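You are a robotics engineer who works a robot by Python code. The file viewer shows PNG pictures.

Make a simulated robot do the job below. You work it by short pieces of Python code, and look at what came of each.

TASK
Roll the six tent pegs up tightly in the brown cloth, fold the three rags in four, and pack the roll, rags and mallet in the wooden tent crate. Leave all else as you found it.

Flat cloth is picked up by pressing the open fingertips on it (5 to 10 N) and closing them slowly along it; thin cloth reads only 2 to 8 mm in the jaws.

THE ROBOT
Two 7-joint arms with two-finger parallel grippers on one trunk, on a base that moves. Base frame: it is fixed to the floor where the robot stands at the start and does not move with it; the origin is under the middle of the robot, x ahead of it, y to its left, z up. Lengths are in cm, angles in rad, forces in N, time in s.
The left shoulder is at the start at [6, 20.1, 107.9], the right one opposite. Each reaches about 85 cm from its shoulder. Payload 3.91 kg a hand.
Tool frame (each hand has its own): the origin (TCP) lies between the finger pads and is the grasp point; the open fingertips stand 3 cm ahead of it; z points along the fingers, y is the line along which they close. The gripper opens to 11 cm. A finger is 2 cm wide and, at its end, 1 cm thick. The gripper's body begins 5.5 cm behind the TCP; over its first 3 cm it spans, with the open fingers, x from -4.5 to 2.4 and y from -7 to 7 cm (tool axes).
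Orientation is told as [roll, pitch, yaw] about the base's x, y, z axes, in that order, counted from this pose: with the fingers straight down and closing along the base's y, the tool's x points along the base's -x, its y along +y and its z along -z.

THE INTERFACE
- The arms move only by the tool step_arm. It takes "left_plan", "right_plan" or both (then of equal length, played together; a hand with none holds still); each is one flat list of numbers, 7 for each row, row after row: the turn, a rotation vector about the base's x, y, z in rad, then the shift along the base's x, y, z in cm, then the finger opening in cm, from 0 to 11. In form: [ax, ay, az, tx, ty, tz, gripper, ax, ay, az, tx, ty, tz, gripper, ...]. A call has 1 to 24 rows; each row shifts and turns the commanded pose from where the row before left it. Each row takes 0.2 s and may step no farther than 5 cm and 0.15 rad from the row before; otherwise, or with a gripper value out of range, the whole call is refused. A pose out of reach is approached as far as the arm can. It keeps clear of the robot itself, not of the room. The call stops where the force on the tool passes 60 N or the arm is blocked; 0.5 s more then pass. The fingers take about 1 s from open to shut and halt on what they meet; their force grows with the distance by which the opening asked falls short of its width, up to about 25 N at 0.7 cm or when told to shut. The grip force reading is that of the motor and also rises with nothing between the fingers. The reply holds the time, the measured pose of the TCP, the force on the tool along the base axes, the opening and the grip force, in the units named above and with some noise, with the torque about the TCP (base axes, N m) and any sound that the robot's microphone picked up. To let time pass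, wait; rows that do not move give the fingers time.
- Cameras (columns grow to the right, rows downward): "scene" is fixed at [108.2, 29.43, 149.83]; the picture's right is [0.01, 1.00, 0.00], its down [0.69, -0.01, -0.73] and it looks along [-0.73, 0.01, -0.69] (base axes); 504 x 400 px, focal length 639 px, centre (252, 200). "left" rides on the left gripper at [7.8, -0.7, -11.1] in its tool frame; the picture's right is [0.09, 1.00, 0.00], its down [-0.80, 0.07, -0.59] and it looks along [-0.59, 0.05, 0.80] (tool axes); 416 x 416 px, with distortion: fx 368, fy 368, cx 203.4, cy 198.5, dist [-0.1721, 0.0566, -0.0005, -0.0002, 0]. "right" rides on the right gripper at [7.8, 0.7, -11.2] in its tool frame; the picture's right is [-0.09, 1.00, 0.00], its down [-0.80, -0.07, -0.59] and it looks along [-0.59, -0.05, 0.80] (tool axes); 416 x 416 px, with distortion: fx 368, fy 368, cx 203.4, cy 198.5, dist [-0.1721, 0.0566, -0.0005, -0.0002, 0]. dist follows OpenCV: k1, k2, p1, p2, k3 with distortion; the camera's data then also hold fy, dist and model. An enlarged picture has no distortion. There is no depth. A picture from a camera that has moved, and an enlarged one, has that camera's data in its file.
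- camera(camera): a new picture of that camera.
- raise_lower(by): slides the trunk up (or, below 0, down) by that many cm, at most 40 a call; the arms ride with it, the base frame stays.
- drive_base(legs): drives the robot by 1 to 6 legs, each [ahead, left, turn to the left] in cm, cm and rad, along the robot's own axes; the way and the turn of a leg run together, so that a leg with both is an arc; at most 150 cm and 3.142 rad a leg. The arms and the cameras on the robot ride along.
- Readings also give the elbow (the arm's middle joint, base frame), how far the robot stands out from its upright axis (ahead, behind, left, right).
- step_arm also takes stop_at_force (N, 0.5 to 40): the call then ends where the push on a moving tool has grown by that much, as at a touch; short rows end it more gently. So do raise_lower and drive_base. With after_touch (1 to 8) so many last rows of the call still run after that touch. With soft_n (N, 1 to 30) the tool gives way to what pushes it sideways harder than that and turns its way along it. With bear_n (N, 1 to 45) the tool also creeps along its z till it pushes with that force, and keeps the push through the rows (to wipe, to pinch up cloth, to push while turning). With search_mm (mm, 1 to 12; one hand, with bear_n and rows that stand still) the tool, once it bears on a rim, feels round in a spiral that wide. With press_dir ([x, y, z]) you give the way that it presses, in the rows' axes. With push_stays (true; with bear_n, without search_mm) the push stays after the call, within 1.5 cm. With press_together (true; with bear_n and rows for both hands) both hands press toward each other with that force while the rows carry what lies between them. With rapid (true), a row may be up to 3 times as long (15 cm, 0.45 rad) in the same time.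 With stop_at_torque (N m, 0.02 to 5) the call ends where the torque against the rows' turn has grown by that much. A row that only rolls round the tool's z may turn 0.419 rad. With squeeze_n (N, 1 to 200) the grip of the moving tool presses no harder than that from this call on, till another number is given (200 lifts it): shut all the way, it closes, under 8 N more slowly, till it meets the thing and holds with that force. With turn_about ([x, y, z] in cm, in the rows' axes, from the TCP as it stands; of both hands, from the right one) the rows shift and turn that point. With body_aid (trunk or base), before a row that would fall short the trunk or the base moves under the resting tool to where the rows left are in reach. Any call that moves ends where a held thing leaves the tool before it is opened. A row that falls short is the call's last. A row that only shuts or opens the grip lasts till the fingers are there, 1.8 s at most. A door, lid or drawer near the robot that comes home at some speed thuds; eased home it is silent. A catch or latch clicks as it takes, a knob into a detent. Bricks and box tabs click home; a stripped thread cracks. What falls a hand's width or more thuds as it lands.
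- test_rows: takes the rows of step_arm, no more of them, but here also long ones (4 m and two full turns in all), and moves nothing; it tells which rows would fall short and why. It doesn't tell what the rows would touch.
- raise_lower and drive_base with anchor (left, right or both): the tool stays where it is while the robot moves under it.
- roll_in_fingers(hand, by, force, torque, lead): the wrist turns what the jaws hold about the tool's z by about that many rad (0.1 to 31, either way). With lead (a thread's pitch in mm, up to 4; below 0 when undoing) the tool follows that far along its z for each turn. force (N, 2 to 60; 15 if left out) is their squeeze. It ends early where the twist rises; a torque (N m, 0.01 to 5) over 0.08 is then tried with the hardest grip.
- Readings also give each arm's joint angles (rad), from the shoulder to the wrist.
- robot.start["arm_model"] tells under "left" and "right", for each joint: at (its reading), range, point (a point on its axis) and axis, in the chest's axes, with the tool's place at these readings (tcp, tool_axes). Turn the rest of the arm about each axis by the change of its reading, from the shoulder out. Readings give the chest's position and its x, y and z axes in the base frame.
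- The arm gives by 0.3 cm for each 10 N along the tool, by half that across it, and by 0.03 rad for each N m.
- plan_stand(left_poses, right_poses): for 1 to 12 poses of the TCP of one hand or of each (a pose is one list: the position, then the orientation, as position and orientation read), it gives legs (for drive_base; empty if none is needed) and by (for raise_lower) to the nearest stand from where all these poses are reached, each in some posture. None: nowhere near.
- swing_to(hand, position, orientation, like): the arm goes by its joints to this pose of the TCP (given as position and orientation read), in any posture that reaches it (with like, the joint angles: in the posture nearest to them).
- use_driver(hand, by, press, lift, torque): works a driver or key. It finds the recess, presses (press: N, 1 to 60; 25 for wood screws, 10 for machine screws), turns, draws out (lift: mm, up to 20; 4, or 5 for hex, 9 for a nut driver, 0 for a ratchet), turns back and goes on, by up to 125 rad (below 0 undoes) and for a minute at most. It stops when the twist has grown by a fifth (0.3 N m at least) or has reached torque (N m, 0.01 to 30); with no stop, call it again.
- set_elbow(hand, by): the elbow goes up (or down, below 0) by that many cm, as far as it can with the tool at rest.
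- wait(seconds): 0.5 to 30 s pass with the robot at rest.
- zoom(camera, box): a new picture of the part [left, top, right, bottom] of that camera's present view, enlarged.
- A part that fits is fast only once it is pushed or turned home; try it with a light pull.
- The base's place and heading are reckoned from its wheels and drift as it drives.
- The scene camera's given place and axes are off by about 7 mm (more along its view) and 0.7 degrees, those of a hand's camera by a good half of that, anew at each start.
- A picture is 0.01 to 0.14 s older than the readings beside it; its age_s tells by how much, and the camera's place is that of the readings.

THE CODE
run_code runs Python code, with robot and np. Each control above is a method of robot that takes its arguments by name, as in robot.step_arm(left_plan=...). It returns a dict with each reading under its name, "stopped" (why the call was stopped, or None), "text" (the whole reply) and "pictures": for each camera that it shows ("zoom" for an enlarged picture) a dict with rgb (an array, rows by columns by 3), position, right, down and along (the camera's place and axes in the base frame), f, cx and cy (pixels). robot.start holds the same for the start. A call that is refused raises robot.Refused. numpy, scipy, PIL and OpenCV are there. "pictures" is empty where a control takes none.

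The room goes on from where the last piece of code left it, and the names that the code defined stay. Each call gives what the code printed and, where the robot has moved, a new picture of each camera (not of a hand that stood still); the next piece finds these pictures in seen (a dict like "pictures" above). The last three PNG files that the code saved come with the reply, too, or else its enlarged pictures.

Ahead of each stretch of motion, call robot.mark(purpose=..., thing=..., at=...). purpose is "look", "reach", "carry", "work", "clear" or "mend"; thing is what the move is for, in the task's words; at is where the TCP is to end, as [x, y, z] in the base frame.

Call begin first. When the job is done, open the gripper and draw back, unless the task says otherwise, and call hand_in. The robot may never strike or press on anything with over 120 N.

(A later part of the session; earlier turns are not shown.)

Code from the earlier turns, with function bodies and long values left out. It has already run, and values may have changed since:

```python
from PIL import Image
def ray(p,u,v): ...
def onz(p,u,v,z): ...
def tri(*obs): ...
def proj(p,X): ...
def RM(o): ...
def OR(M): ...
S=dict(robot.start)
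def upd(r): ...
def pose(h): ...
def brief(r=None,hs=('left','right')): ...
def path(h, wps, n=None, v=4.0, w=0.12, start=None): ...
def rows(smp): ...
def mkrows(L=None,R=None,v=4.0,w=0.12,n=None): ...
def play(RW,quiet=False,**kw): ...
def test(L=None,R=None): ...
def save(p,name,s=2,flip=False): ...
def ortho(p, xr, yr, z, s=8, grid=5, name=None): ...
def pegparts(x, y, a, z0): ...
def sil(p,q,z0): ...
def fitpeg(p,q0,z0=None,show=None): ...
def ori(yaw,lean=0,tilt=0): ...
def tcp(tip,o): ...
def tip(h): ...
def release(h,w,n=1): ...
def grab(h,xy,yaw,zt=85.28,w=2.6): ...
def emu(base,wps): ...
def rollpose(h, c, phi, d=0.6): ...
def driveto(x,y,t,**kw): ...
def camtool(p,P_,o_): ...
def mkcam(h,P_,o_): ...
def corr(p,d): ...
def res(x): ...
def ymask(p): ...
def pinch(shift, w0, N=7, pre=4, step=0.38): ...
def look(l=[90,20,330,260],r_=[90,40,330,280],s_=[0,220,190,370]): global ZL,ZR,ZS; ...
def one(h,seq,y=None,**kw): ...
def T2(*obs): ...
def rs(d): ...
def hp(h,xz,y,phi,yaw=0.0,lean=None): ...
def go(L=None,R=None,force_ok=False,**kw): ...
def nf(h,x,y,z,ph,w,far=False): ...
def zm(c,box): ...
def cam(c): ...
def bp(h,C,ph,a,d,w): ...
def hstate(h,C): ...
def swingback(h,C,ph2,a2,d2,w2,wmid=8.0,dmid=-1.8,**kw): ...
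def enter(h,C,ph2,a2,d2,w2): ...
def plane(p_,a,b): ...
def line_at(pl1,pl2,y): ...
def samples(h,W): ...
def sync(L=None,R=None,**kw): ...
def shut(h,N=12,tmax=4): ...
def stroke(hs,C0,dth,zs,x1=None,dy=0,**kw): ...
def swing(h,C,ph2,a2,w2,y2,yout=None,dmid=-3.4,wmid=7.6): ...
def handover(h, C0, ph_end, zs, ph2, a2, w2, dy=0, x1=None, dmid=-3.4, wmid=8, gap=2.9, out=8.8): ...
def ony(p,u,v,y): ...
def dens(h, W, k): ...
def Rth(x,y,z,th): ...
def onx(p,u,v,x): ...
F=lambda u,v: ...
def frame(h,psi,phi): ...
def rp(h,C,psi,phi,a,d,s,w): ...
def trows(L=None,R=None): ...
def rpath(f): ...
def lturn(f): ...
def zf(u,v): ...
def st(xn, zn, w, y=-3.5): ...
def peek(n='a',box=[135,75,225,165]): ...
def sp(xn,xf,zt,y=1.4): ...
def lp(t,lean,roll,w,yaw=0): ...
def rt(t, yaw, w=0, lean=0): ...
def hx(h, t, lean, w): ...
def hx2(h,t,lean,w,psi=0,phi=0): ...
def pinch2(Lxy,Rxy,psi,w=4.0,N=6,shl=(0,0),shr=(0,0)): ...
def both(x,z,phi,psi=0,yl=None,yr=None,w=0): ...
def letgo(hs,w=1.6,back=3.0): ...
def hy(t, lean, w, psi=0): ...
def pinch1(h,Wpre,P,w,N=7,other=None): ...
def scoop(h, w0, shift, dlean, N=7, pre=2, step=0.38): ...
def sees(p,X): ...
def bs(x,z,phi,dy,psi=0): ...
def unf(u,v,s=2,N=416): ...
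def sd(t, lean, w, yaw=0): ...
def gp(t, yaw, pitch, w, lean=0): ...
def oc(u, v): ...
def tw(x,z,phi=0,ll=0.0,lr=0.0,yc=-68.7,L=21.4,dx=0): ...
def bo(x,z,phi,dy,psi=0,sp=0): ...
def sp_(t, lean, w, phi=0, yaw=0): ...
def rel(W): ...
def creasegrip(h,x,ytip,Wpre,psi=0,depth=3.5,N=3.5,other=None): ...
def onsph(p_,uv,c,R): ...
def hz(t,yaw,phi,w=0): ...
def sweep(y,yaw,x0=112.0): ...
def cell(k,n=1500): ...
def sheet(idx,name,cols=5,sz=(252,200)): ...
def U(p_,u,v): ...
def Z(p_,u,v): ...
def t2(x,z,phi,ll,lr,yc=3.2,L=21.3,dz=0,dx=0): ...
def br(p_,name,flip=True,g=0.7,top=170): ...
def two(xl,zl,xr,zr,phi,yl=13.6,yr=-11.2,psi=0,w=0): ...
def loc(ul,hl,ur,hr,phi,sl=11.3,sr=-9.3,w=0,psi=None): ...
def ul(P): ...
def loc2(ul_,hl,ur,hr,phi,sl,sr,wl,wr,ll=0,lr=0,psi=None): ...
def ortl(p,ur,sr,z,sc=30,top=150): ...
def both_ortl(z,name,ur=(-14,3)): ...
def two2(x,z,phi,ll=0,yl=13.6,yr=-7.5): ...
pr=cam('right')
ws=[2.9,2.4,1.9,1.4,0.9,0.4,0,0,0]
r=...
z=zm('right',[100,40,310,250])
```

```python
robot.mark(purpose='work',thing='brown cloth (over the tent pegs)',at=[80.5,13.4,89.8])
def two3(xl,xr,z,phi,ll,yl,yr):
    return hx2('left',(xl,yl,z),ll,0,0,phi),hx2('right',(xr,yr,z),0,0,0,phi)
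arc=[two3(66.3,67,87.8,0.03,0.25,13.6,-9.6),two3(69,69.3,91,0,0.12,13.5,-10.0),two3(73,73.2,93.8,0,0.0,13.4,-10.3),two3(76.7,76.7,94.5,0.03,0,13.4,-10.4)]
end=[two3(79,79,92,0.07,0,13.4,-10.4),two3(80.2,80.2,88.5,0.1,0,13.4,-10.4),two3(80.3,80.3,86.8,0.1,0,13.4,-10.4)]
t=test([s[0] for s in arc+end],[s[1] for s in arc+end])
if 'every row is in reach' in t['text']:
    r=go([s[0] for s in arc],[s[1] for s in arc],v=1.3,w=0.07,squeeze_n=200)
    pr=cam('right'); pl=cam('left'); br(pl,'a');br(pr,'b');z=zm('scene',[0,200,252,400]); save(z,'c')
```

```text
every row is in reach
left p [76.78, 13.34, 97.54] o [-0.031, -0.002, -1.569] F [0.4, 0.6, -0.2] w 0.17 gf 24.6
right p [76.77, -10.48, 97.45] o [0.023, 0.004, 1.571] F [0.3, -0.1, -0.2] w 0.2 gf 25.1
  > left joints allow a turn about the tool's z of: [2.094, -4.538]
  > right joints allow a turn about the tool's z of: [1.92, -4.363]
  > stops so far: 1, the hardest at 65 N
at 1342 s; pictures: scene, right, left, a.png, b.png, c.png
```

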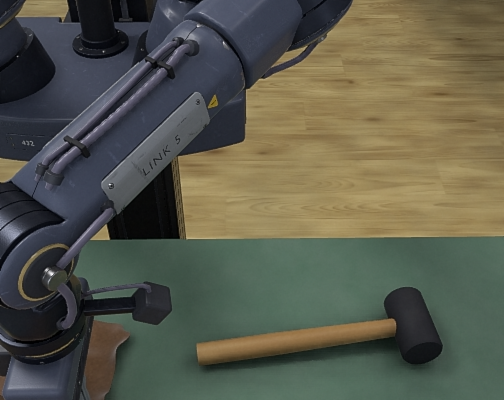

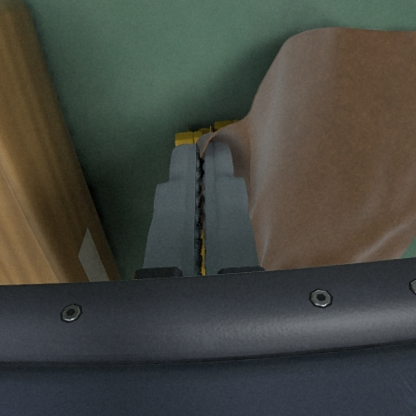

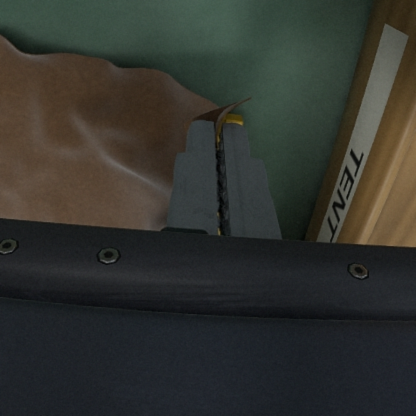

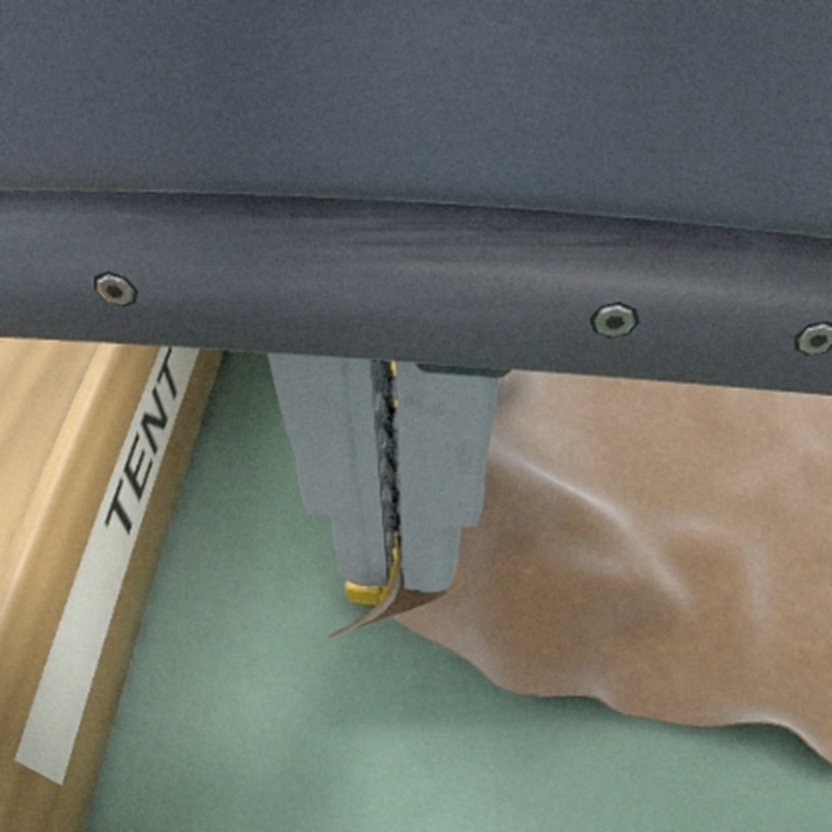

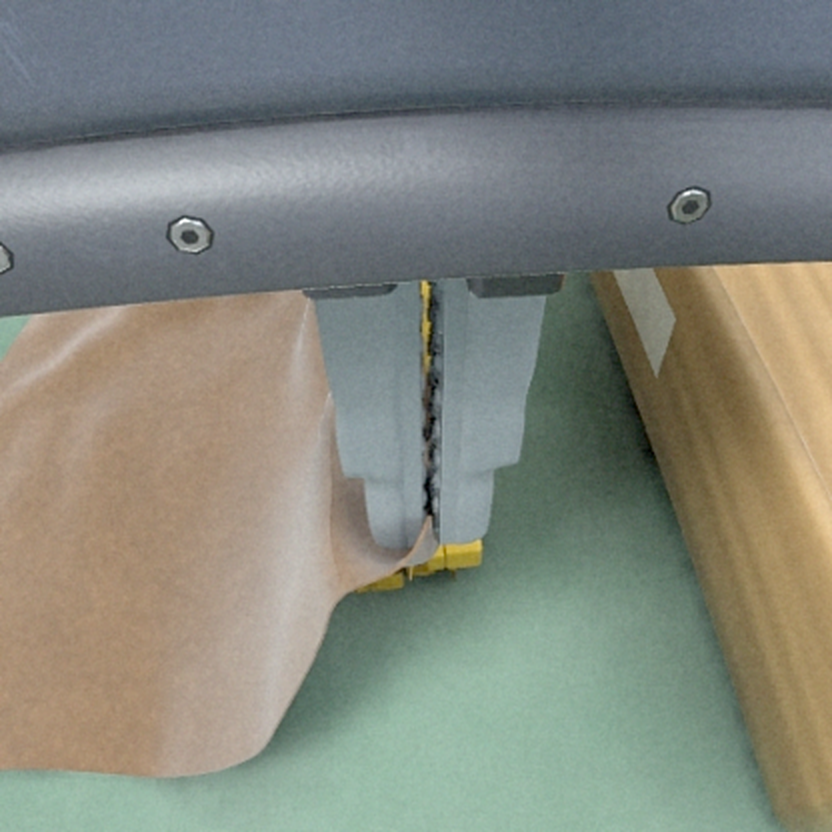

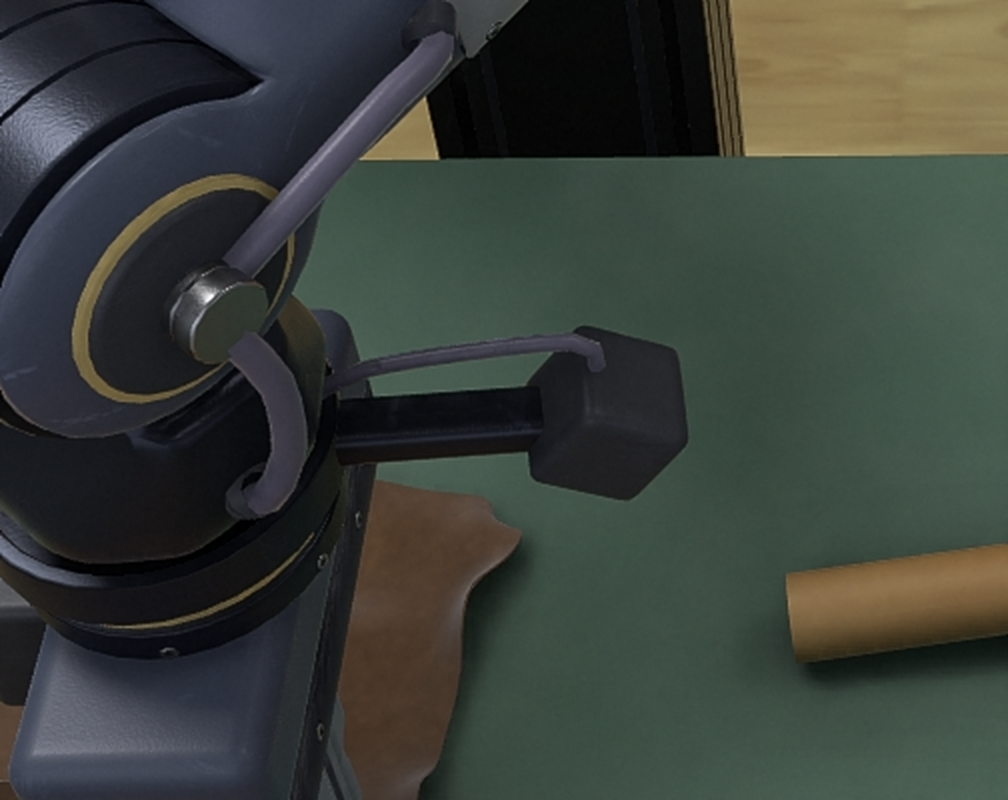

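```python
s_=two3(77,77,94.5,0.03,0,15.2,-11.2)
r=go([s_[0]],[s_[1]],v=0.3,stop_at_force=1.5)
print(tip('left'),tip('right'))
pr=cam('right'); pl=cam('left')
a=ortho(pl,(58,86),(0,22),85.4,s=22,grid=2); b=ortho(pr,(58,86),(-20,2),85.4,s=22,grid=2)
im=Image.new('RGB',(a.size[0]*2,a.size[1])); im.paste(a,(0,0)); im.paste(b,(a.size[0],0)); 
im=Image.fromarray((255*np.clip(np.array(im)/150,0,1)**0.8).astype('u1'));im.save('o.png')
z=zm('left',[100,40,300,240]);br(z,'a',top=130)
```

```text
left p [76.93, 14.05, 97.45] o [-0.031, -0.002, -1.567] F [0.4, 0.1, -0.1] w 0.17 gf 25.1
right p [76.89, -10.7, 97.51] o [0.031, 0.004, 1.571] F [0.1, 0.9, -0.5] w 0.2 gf 25.2
STOPPED: stopped in row 5 (left hand): the force on the tool changed by as much as was asked; the commanded pose now lies on the row's line, as far along as the tool got
  > left joints allow a turn about the tool's z of: [2.094, -4.538]
  > right joints allow a turn about the tool's z of: [1.92, -4.363]
  > stops so far: 1, the hardest at 65 N
  > stopped in row 5 (left hand): the force on the tool changed by as much as was asked; the commanded pose now lies on the row's line, as far along as the tool got
[76.837 14.044 94.451] [ 76.797 -10.712  94.511]
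at 1344 s; pictures: scene, left, o.png, a.png
```

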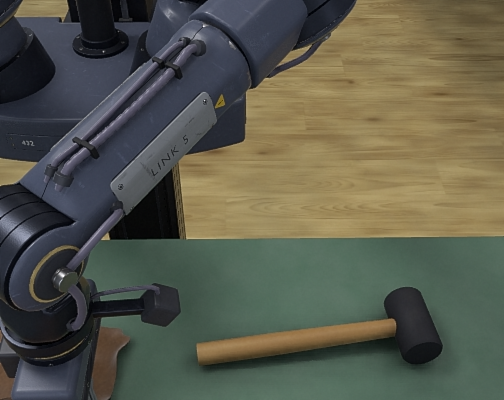

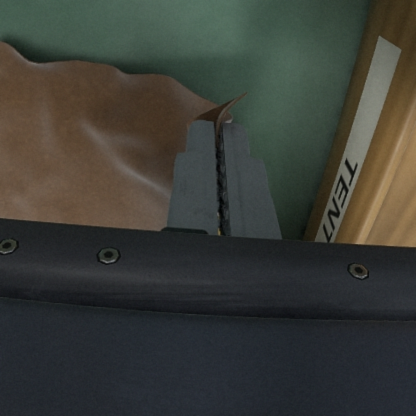

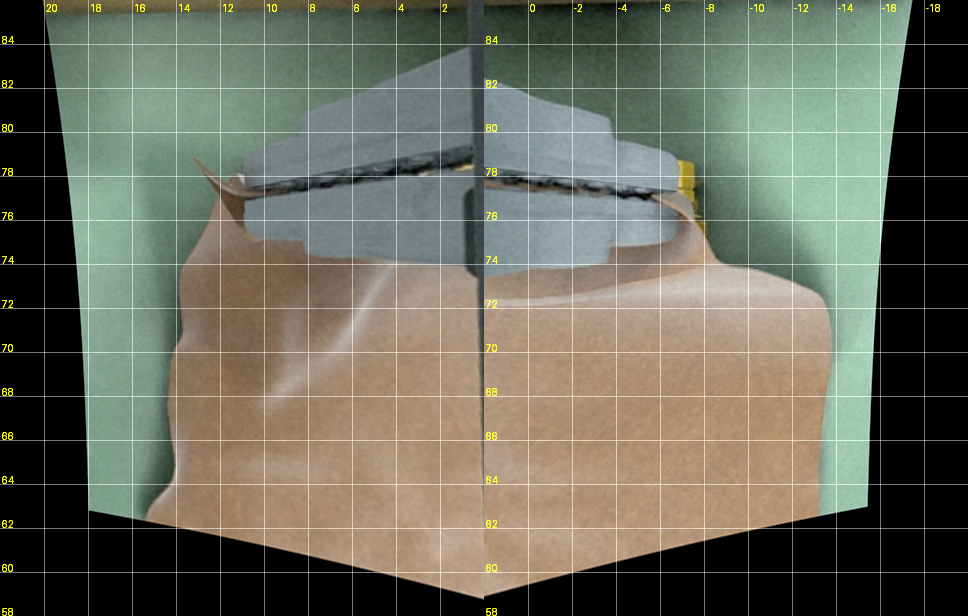

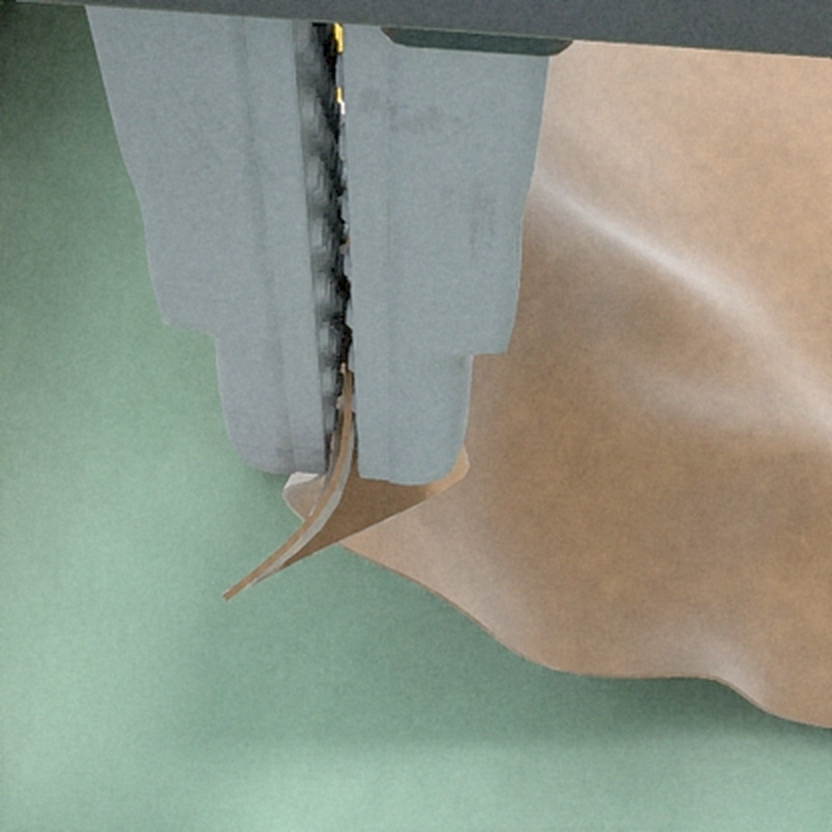

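```python
end=[two3(79,79,92,0.07,0,14.1,-10.55),two3(80.3,80.3,88.7,0.1,0,14.1,-10.55),two3(80.4,80.4,86.9,0.1,0,14.1,-10.55)]
r=go([s[0] for s in end],[s[1] for s in end],v=0.9,w=0.07)
pr=cam('right'); pl=cam('left'); br(pl,'a');br(pr,'b')
```

```text
left p [80.69, 14.11, 89.87] o [-0.092, 0.003, -1.574] F [0.1, 0.3, 0.0] w 0.17 gf 25.0
right p [80.71, -10.57, 89.81] o [0.098, -0.003, 1.571] F [0.1, 0.5, -0.2] w 0.2 gf 25.3
  > left joints allow a turn about the tool's z of: [1.92, -4.189]
  > right joints allow a turn about the tool's z of: [1.745, -4.363]
  > stops so far: 1, the hardest at 65 N
at 1346 s; pictures: scene, right, left, a.png, b.png
```

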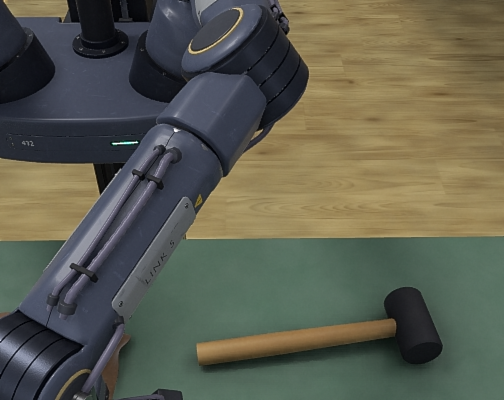

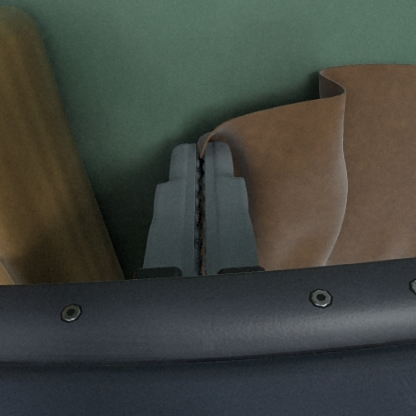

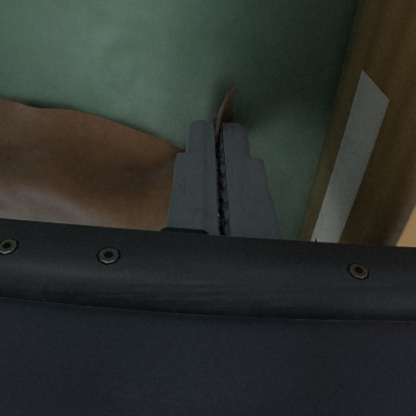

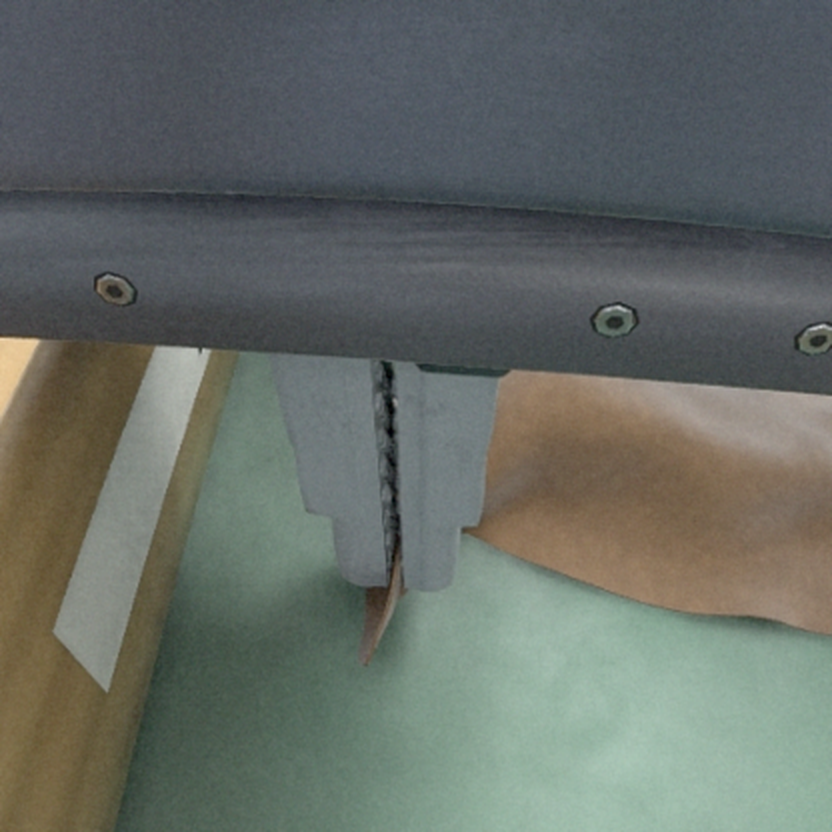

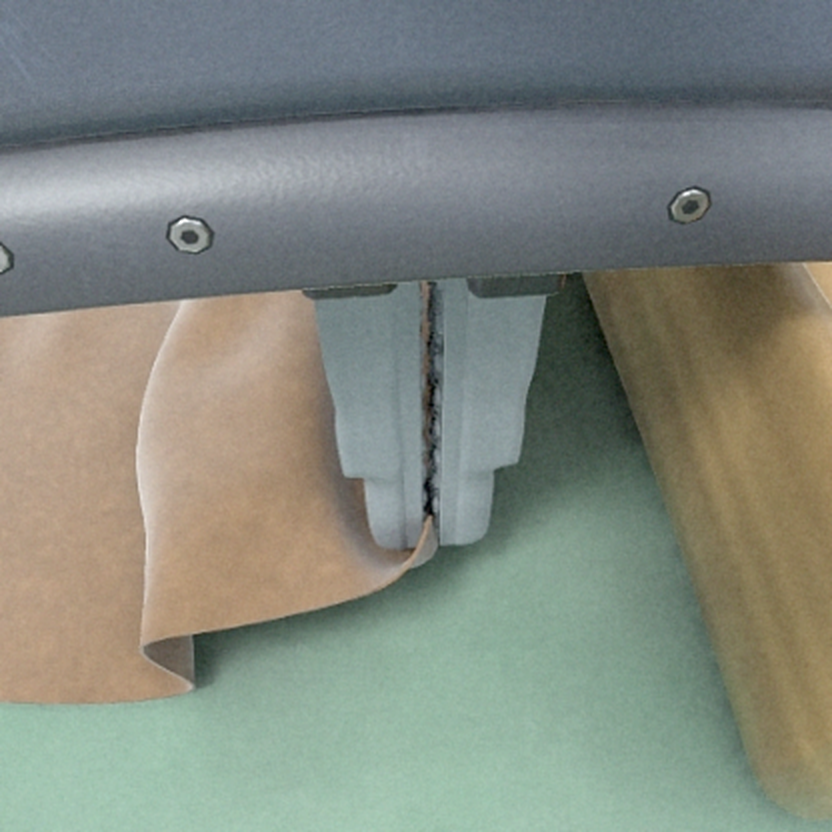

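```python
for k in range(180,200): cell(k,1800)
zs=zm('scene',[120,130,300,310]); save(zs,'a')
pl=cam('left');pr=cam('right');br(pl,'b');br(pr,'c')
print(tip('left'),tip('right'),pose('left'),pose('right'))
```

```text
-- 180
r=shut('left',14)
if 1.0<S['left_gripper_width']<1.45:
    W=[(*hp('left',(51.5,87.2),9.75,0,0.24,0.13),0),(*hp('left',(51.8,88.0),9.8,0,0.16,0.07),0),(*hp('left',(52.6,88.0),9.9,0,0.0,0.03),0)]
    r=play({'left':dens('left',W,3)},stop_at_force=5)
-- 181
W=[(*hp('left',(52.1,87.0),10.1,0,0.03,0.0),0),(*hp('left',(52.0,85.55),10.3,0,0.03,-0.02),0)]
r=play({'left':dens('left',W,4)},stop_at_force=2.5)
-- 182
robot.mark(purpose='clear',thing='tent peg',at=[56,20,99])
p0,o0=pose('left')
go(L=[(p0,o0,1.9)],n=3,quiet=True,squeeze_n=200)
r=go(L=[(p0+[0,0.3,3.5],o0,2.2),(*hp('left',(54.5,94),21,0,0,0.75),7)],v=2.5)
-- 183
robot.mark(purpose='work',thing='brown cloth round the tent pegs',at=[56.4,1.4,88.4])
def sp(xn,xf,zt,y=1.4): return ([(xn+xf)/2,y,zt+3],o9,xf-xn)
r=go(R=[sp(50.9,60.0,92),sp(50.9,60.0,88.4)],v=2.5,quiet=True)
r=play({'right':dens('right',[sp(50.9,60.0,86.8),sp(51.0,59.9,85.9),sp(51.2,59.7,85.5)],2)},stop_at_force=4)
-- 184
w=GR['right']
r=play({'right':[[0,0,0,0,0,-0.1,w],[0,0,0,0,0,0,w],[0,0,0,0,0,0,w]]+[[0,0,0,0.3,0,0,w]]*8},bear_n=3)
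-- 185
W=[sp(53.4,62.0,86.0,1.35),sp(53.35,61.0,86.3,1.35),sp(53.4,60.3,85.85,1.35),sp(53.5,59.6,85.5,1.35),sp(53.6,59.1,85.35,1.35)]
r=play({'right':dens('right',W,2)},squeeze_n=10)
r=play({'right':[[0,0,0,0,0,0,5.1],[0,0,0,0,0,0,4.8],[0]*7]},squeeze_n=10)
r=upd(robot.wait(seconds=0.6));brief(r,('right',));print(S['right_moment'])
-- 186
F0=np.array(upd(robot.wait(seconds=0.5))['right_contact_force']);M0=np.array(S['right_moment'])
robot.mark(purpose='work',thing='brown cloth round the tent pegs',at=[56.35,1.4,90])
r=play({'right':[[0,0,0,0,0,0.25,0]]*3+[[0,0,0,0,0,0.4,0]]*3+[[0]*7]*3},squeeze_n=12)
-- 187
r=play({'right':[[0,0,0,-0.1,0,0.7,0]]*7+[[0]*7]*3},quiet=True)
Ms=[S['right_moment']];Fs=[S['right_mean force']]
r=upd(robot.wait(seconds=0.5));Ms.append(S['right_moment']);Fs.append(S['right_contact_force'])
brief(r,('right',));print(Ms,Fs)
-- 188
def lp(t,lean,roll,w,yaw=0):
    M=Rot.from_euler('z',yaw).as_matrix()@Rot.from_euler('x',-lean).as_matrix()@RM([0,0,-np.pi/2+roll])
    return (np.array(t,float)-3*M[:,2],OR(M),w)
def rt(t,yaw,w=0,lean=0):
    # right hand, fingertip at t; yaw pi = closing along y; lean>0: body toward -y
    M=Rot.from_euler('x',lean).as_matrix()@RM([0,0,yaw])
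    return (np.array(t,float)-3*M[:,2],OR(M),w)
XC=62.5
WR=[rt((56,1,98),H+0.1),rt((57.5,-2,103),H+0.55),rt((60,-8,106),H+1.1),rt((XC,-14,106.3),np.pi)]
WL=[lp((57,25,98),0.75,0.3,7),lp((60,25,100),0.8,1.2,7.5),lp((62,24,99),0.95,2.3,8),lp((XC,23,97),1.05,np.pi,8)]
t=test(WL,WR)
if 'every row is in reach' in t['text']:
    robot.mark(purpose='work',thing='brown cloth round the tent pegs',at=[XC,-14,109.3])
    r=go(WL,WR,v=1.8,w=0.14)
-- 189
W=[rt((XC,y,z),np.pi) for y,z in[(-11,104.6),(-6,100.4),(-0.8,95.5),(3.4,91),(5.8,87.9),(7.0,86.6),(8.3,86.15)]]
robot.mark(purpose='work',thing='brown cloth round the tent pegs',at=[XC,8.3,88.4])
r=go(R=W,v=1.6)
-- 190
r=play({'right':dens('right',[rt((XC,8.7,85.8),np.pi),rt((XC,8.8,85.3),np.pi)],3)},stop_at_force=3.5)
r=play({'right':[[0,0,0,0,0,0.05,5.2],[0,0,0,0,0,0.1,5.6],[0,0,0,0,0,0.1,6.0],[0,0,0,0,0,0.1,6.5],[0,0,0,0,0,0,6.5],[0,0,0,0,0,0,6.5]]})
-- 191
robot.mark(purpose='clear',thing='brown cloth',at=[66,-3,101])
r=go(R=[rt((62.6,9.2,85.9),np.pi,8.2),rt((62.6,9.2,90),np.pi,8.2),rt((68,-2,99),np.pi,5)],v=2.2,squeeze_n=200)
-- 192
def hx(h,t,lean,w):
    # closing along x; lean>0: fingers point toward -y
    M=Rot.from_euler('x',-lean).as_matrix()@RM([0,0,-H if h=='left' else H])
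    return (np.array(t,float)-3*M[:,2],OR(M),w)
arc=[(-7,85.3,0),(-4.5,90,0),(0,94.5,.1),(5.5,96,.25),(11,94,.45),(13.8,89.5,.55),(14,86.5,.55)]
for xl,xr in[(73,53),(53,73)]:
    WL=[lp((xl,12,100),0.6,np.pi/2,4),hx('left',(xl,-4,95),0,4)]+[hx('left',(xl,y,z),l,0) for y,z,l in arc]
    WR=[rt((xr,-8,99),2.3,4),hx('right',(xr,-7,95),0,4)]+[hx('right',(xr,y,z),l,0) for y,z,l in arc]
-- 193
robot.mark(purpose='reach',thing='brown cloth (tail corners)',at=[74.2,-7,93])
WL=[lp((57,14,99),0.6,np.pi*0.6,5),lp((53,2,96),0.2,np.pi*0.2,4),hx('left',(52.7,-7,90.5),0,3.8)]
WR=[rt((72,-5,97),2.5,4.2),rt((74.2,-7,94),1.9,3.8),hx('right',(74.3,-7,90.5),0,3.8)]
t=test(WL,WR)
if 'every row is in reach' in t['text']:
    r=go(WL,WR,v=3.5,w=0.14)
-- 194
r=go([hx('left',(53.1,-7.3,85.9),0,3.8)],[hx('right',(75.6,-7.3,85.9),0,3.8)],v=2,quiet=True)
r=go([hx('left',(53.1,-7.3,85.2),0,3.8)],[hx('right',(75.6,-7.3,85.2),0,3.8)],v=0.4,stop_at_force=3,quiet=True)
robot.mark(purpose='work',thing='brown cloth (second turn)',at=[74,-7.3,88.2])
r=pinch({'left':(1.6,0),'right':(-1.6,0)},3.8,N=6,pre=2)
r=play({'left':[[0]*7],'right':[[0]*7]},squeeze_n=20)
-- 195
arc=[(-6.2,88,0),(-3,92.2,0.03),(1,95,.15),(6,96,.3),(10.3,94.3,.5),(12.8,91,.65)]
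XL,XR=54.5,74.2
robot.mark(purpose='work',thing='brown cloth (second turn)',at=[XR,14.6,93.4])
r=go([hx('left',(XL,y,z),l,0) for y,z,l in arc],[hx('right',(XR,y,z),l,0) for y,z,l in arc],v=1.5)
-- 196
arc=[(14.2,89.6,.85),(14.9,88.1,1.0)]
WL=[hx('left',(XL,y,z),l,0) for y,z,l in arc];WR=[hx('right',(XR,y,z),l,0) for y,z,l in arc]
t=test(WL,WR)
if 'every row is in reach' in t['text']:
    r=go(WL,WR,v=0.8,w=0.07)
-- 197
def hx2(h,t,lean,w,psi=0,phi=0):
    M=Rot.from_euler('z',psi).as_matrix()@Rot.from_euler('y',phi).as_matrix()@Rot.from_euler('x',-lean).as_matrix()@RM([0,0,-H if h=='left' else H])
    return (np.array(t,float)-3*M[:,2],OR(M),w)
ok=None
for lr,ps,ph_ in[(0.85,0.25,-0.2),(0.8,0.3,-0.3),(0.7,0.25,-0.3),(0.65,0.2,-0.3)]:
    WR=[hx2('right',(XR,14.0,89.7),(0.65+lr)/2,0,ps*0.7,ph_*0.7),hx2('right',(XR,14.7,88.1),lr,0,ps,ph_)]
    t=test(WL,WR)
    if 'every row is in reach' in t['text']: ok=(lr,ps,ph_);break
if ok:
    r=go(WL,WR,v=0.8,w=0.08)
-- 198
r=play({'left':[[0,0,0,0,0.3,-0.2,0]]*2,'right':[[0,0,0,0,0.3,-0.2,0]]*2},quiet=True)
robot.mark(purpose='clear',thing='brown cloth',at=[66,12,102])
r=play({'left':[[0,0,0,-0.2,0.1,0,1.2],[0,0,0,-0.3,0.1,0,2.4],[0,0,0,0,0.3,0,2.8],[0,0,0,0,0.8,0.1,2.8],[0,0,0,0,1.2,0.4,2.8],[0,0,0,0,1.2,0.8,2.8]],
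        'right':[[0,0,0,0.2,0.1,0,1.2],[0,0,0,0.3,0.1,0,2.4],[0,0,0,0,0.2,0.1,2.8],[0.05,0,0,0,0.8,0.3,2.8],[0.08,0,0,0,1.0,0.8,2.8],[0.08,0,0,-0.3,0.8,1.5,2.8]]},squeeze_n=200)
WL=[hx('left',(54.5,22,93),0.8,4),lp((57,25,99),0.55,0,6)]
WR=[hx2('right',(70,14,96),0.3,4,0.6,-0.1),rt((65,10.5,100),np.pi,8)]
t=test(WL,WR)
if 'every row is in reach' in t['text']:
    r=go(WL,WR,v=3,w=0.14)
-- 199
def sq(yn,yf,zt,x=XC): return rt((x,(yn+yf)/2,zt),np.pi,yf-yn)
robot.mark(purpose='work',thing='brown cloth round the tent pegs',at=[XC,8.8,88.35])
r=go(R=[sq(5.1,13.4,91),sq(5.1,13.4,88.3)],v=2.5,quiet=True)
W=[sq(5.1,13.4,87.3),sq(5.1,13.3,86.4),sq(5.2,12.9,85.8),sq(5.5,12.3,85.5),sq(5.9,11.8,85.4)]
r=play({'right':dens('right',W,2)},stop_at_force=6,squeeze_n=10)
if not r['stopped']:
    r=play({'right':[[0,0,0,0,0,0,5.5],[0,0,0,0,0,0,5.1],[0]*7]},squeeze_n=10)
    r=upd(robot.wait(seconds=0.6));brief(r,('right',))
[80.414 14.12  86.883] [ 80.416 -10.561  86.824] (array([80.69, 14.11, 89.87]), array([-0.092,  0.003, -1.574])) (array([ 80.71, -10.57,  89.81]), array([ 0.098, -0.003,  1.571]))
at 1346 s; pictures: a.png, b.png, c.png
```

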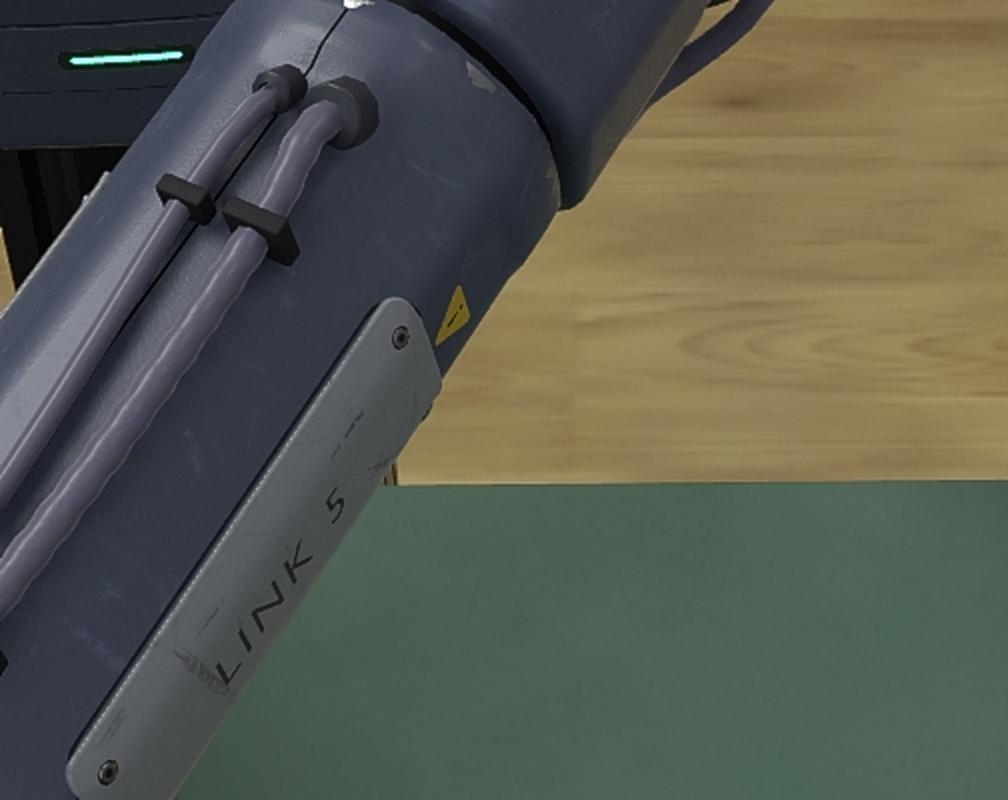

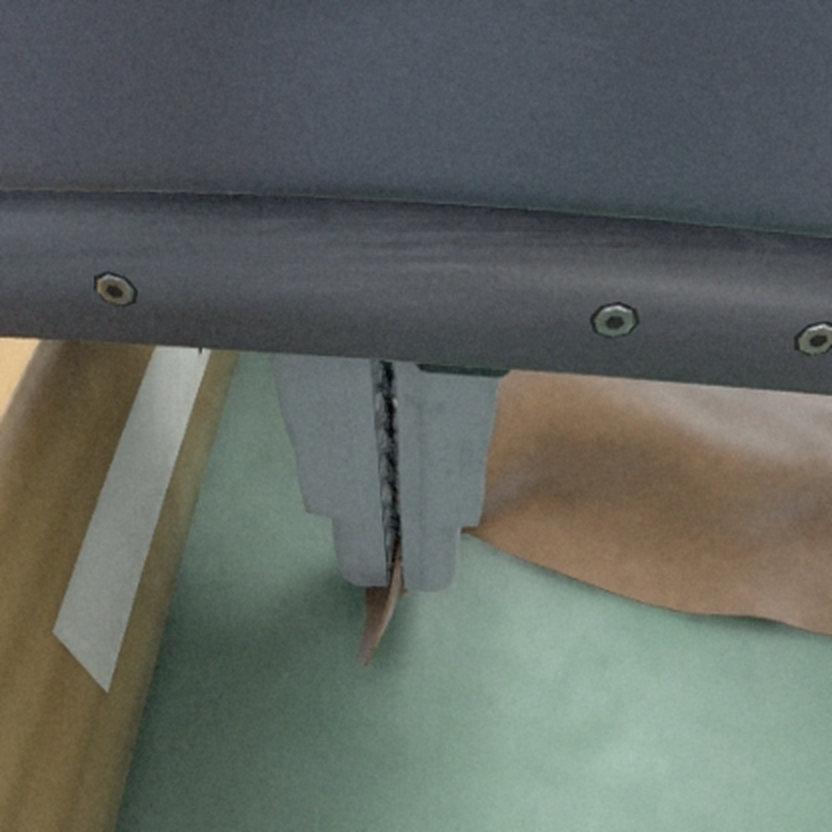

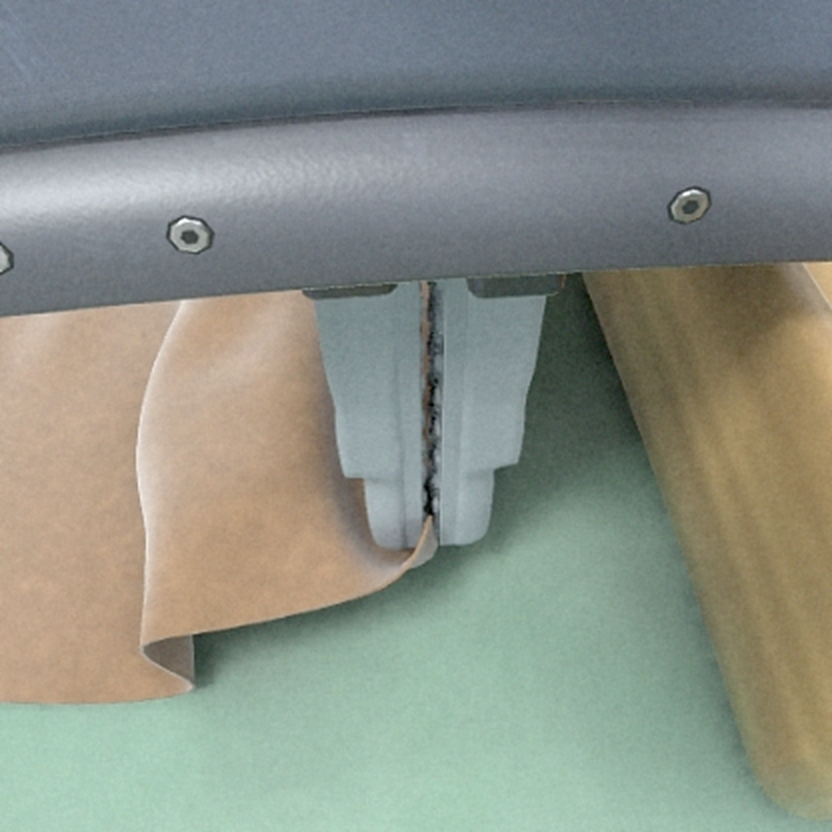

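```python
ps=cam('scene');Image.fromarray(ps['rgb']).resize((1008,800),Image.LANCZOS).save('a.png')
ortho(pl,(58,90),(-5,27),85.5,s=24,grid=2,name='b');ortho(pr,(58,90),(-22,10),85.5,s=24,grid=2,name='c')
```

```text
at 1346 s; pictures: a.png, b.png, c.png
```

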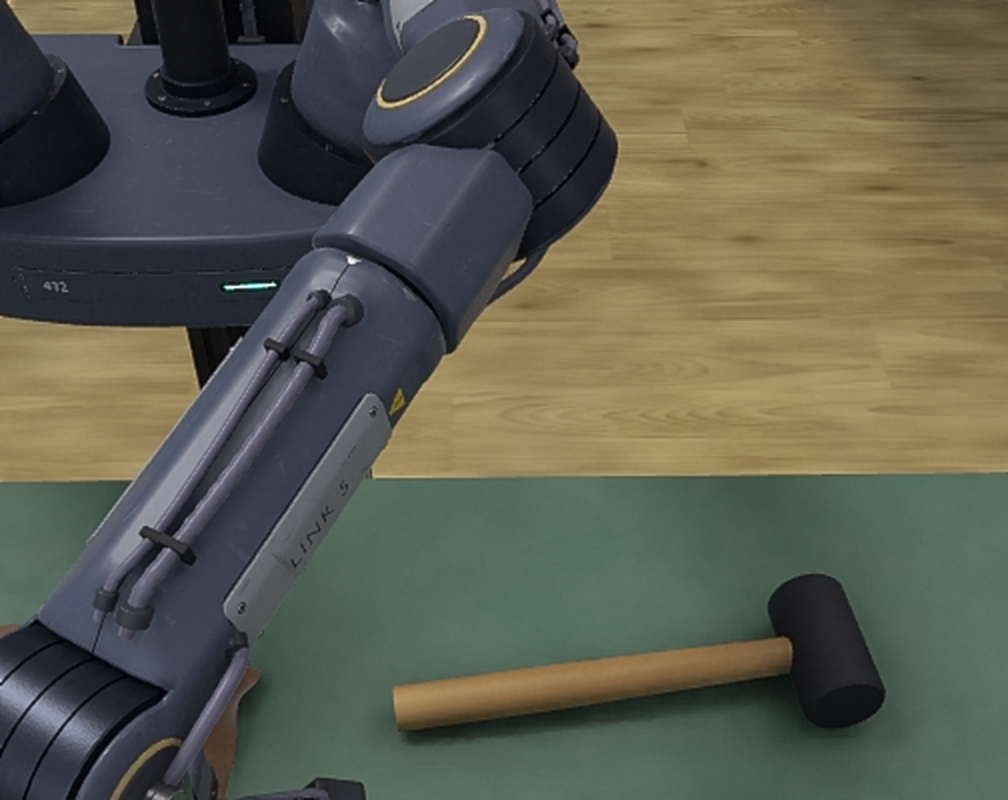

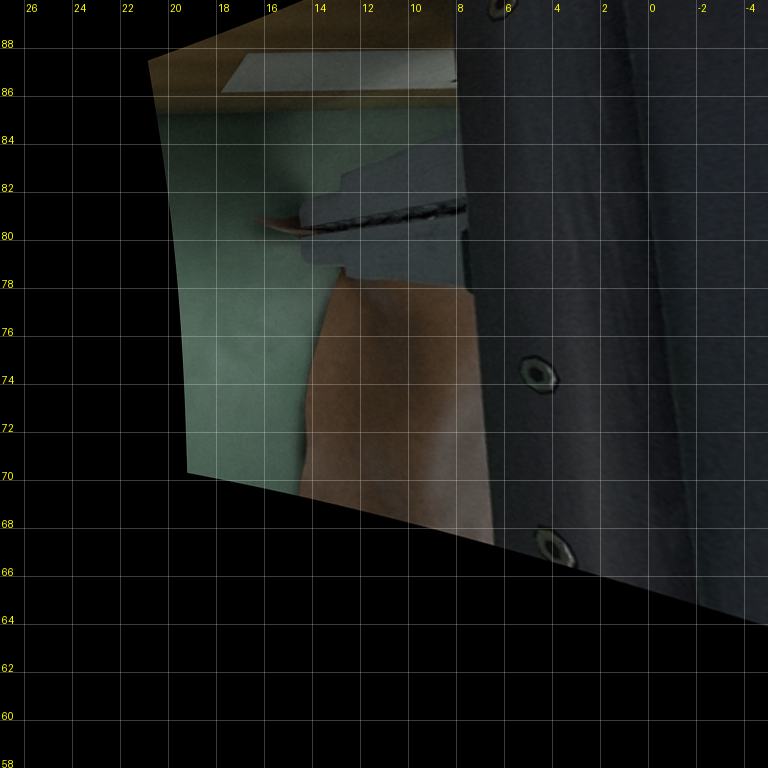

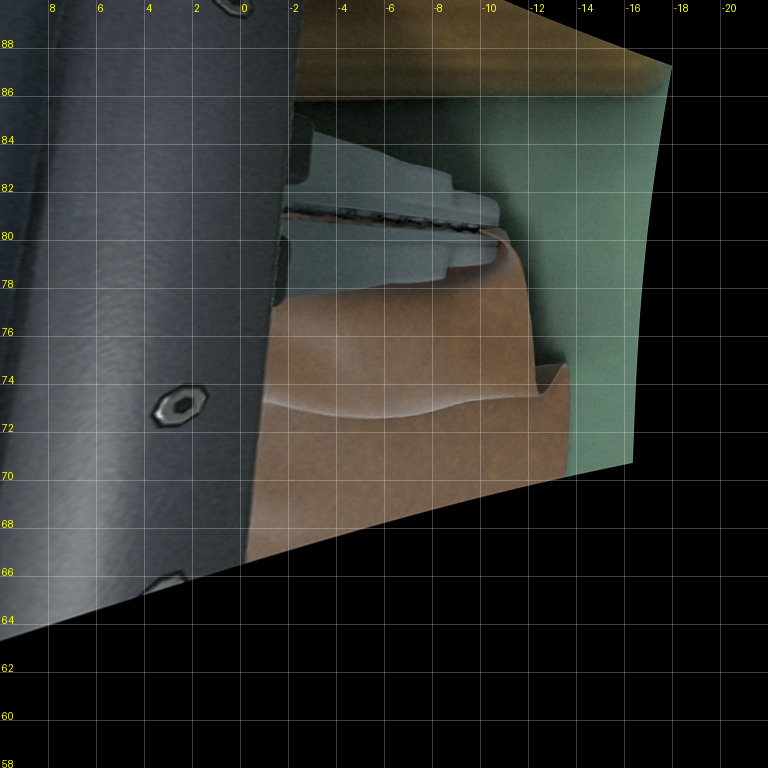

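```python
robot.mark(purpose='work',thing='brown cloth round the tent pegs',at=[80.3,-10.55,89.1])
L1,R1=two(80.0,86.1,80.0,86.1,0.08,14.1,-10.55)
r=go([L1],[R1],v=0.5,quiet=True)
robot.mark(purpose='reach',thing='brown cloth round the tent pegs',at=[76.5,1.3,95])
r=play({'left':[[0,0,0,0.3,0,0.1,1.0],[0,0,0,0.3,0,0.1,1.8],[0,0,0,0,0,0.1,1.8],[0,0,0,0,0,0.8,1.8],[0,0,0,0,0,1.5,1.8]],
        'right':[[0,0,0,0.3,0,0.1,1.0],[0,0,0,0.3,0,0.1,1.8],[0,0,0,0,0,0.1,1.8],[0,0,0,0,0,0.8,1.8],[0,0,0,0,0,1.5,1.8]]},quiet=True,squeeze_n=200)
WL=[hx2('left',(79.5,15.5,91.5),0.1,2.5),hx2('left',(76.5,20,93),0.45,5)]
WR=[hx2('right',(79.5,-9,91.5),0,3),hx2('right',(76.3,1.3,92.5),0,9)]
t=test(WL,WR)
if 'every row is in reach' in t['text']:
    r=go(WL,WR,v=2.5)
pl=cam('left');pr=cam('right');br(pl,'b');br(pr,'c')
ortho(pr,(62,88),(-18,8),86.5,s=28,grid=2,name='a')
```

```text
every row is in reach
left p [76.5, 21.38, 95.75] o [0.005, -0.448, -1.569] F [0.0, 0.9, -1.2] w 4.99 gf 0.0
right p [76.25, 1.32, 95.53] o [0.003, 0.003, 1.566] F [0.2, -0.2, -0.6] w 8.96 gf 0.1
  > left joints allow a turn about the tool's z of: [1.92, -5.061]
  > right joints allow a turn about the tool's z of: [1.745, -4.712]
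  > stops so far: 1, the hardest at 65 N
at 1350 s; pictures: scene, right, left, b.png, c.png, a.png
```

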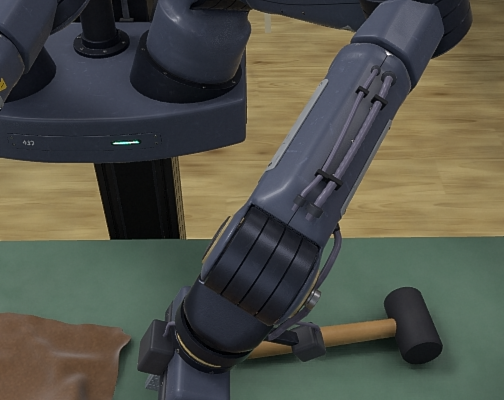

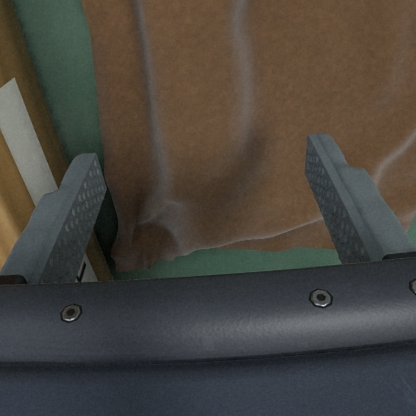

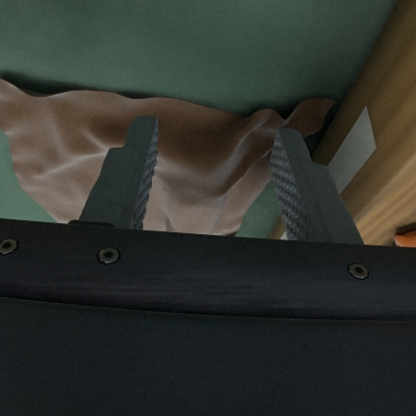

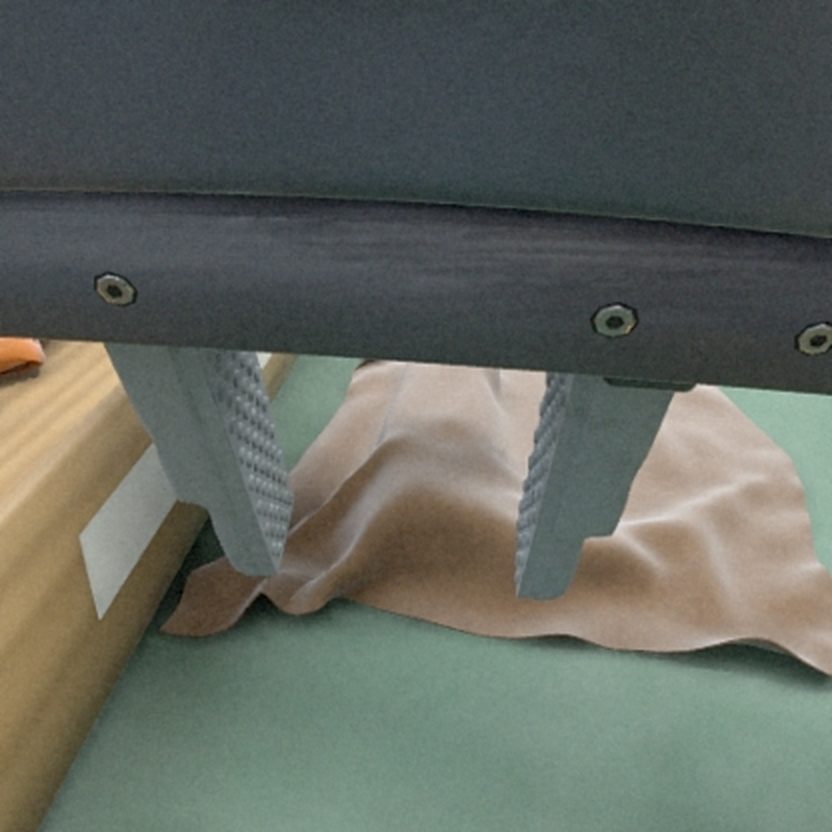

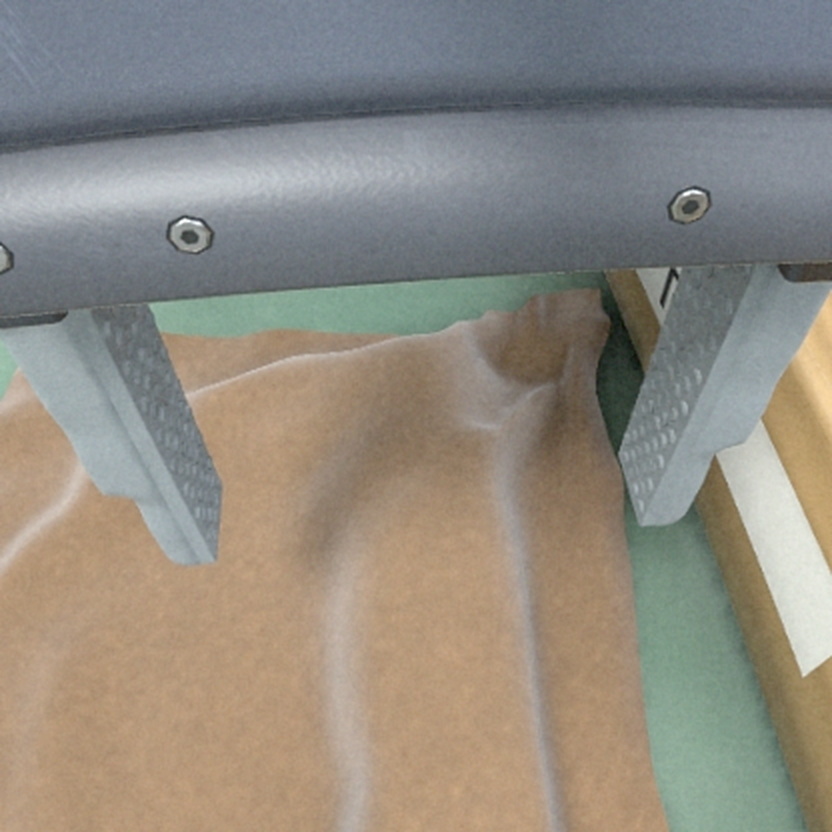

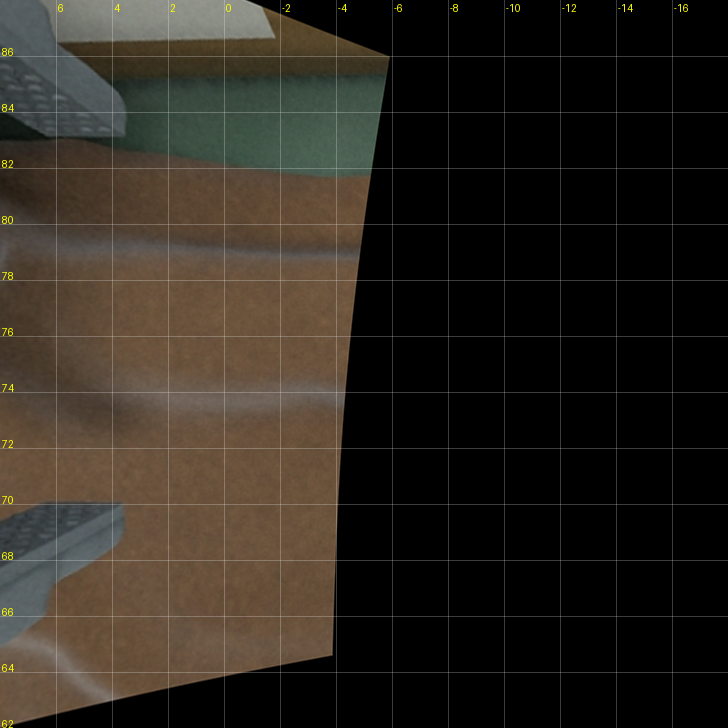

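```python
def sg(xn,xf,zt,phi=0,y=1.3):
    # side grip: inner faces at xn,xf; zt = height of the lower fingertip
    w=xf-xn
    return hx2('right',((xn+xf)/2,y,zt+abs(np.sin(phi))*w/2),0,w,0,phi)
print(sg(71.3,80.4,88.4,-0.05))
robot.mark(purpose='work',thing='brown cloth round the tent pegs',at=[76.5,1.3,88.4])
r=go(R=[sg(71.3,80.4,88.2,-0.05)],v=2.5,quiet=True)
r=play({'right':dens('right',[sg(71.3,80.4,86.8,-0.05),sg(71.4,80.4,85.9,-0.05),sg(71.6,80.3,85.3,-0.05)],2)},stop_at_force=3)
pl=cam('left');pr=cam('right');br(pl,'b');br(pr,'c');print(tip('right'))
```

```text
(array([75.7  ,  1.3  , 91.624]), array([-0.05 ,  0.   ,  1.571]), 9.100000000000009)
right p [75.84, 1.31, 88.51] o [-0.047, 0.0, 1.567] F [0.1, 0.0, -0.3] w 8.64 gf 0.1
  > right joints allow a turn about the tool's z of: [1.745, -4.712]
  > stops so far: 1, the hardest at 65 N
[75.981  1.309 85.513]
at 1353 s; pictures: scene, right, b.png, c.png
```

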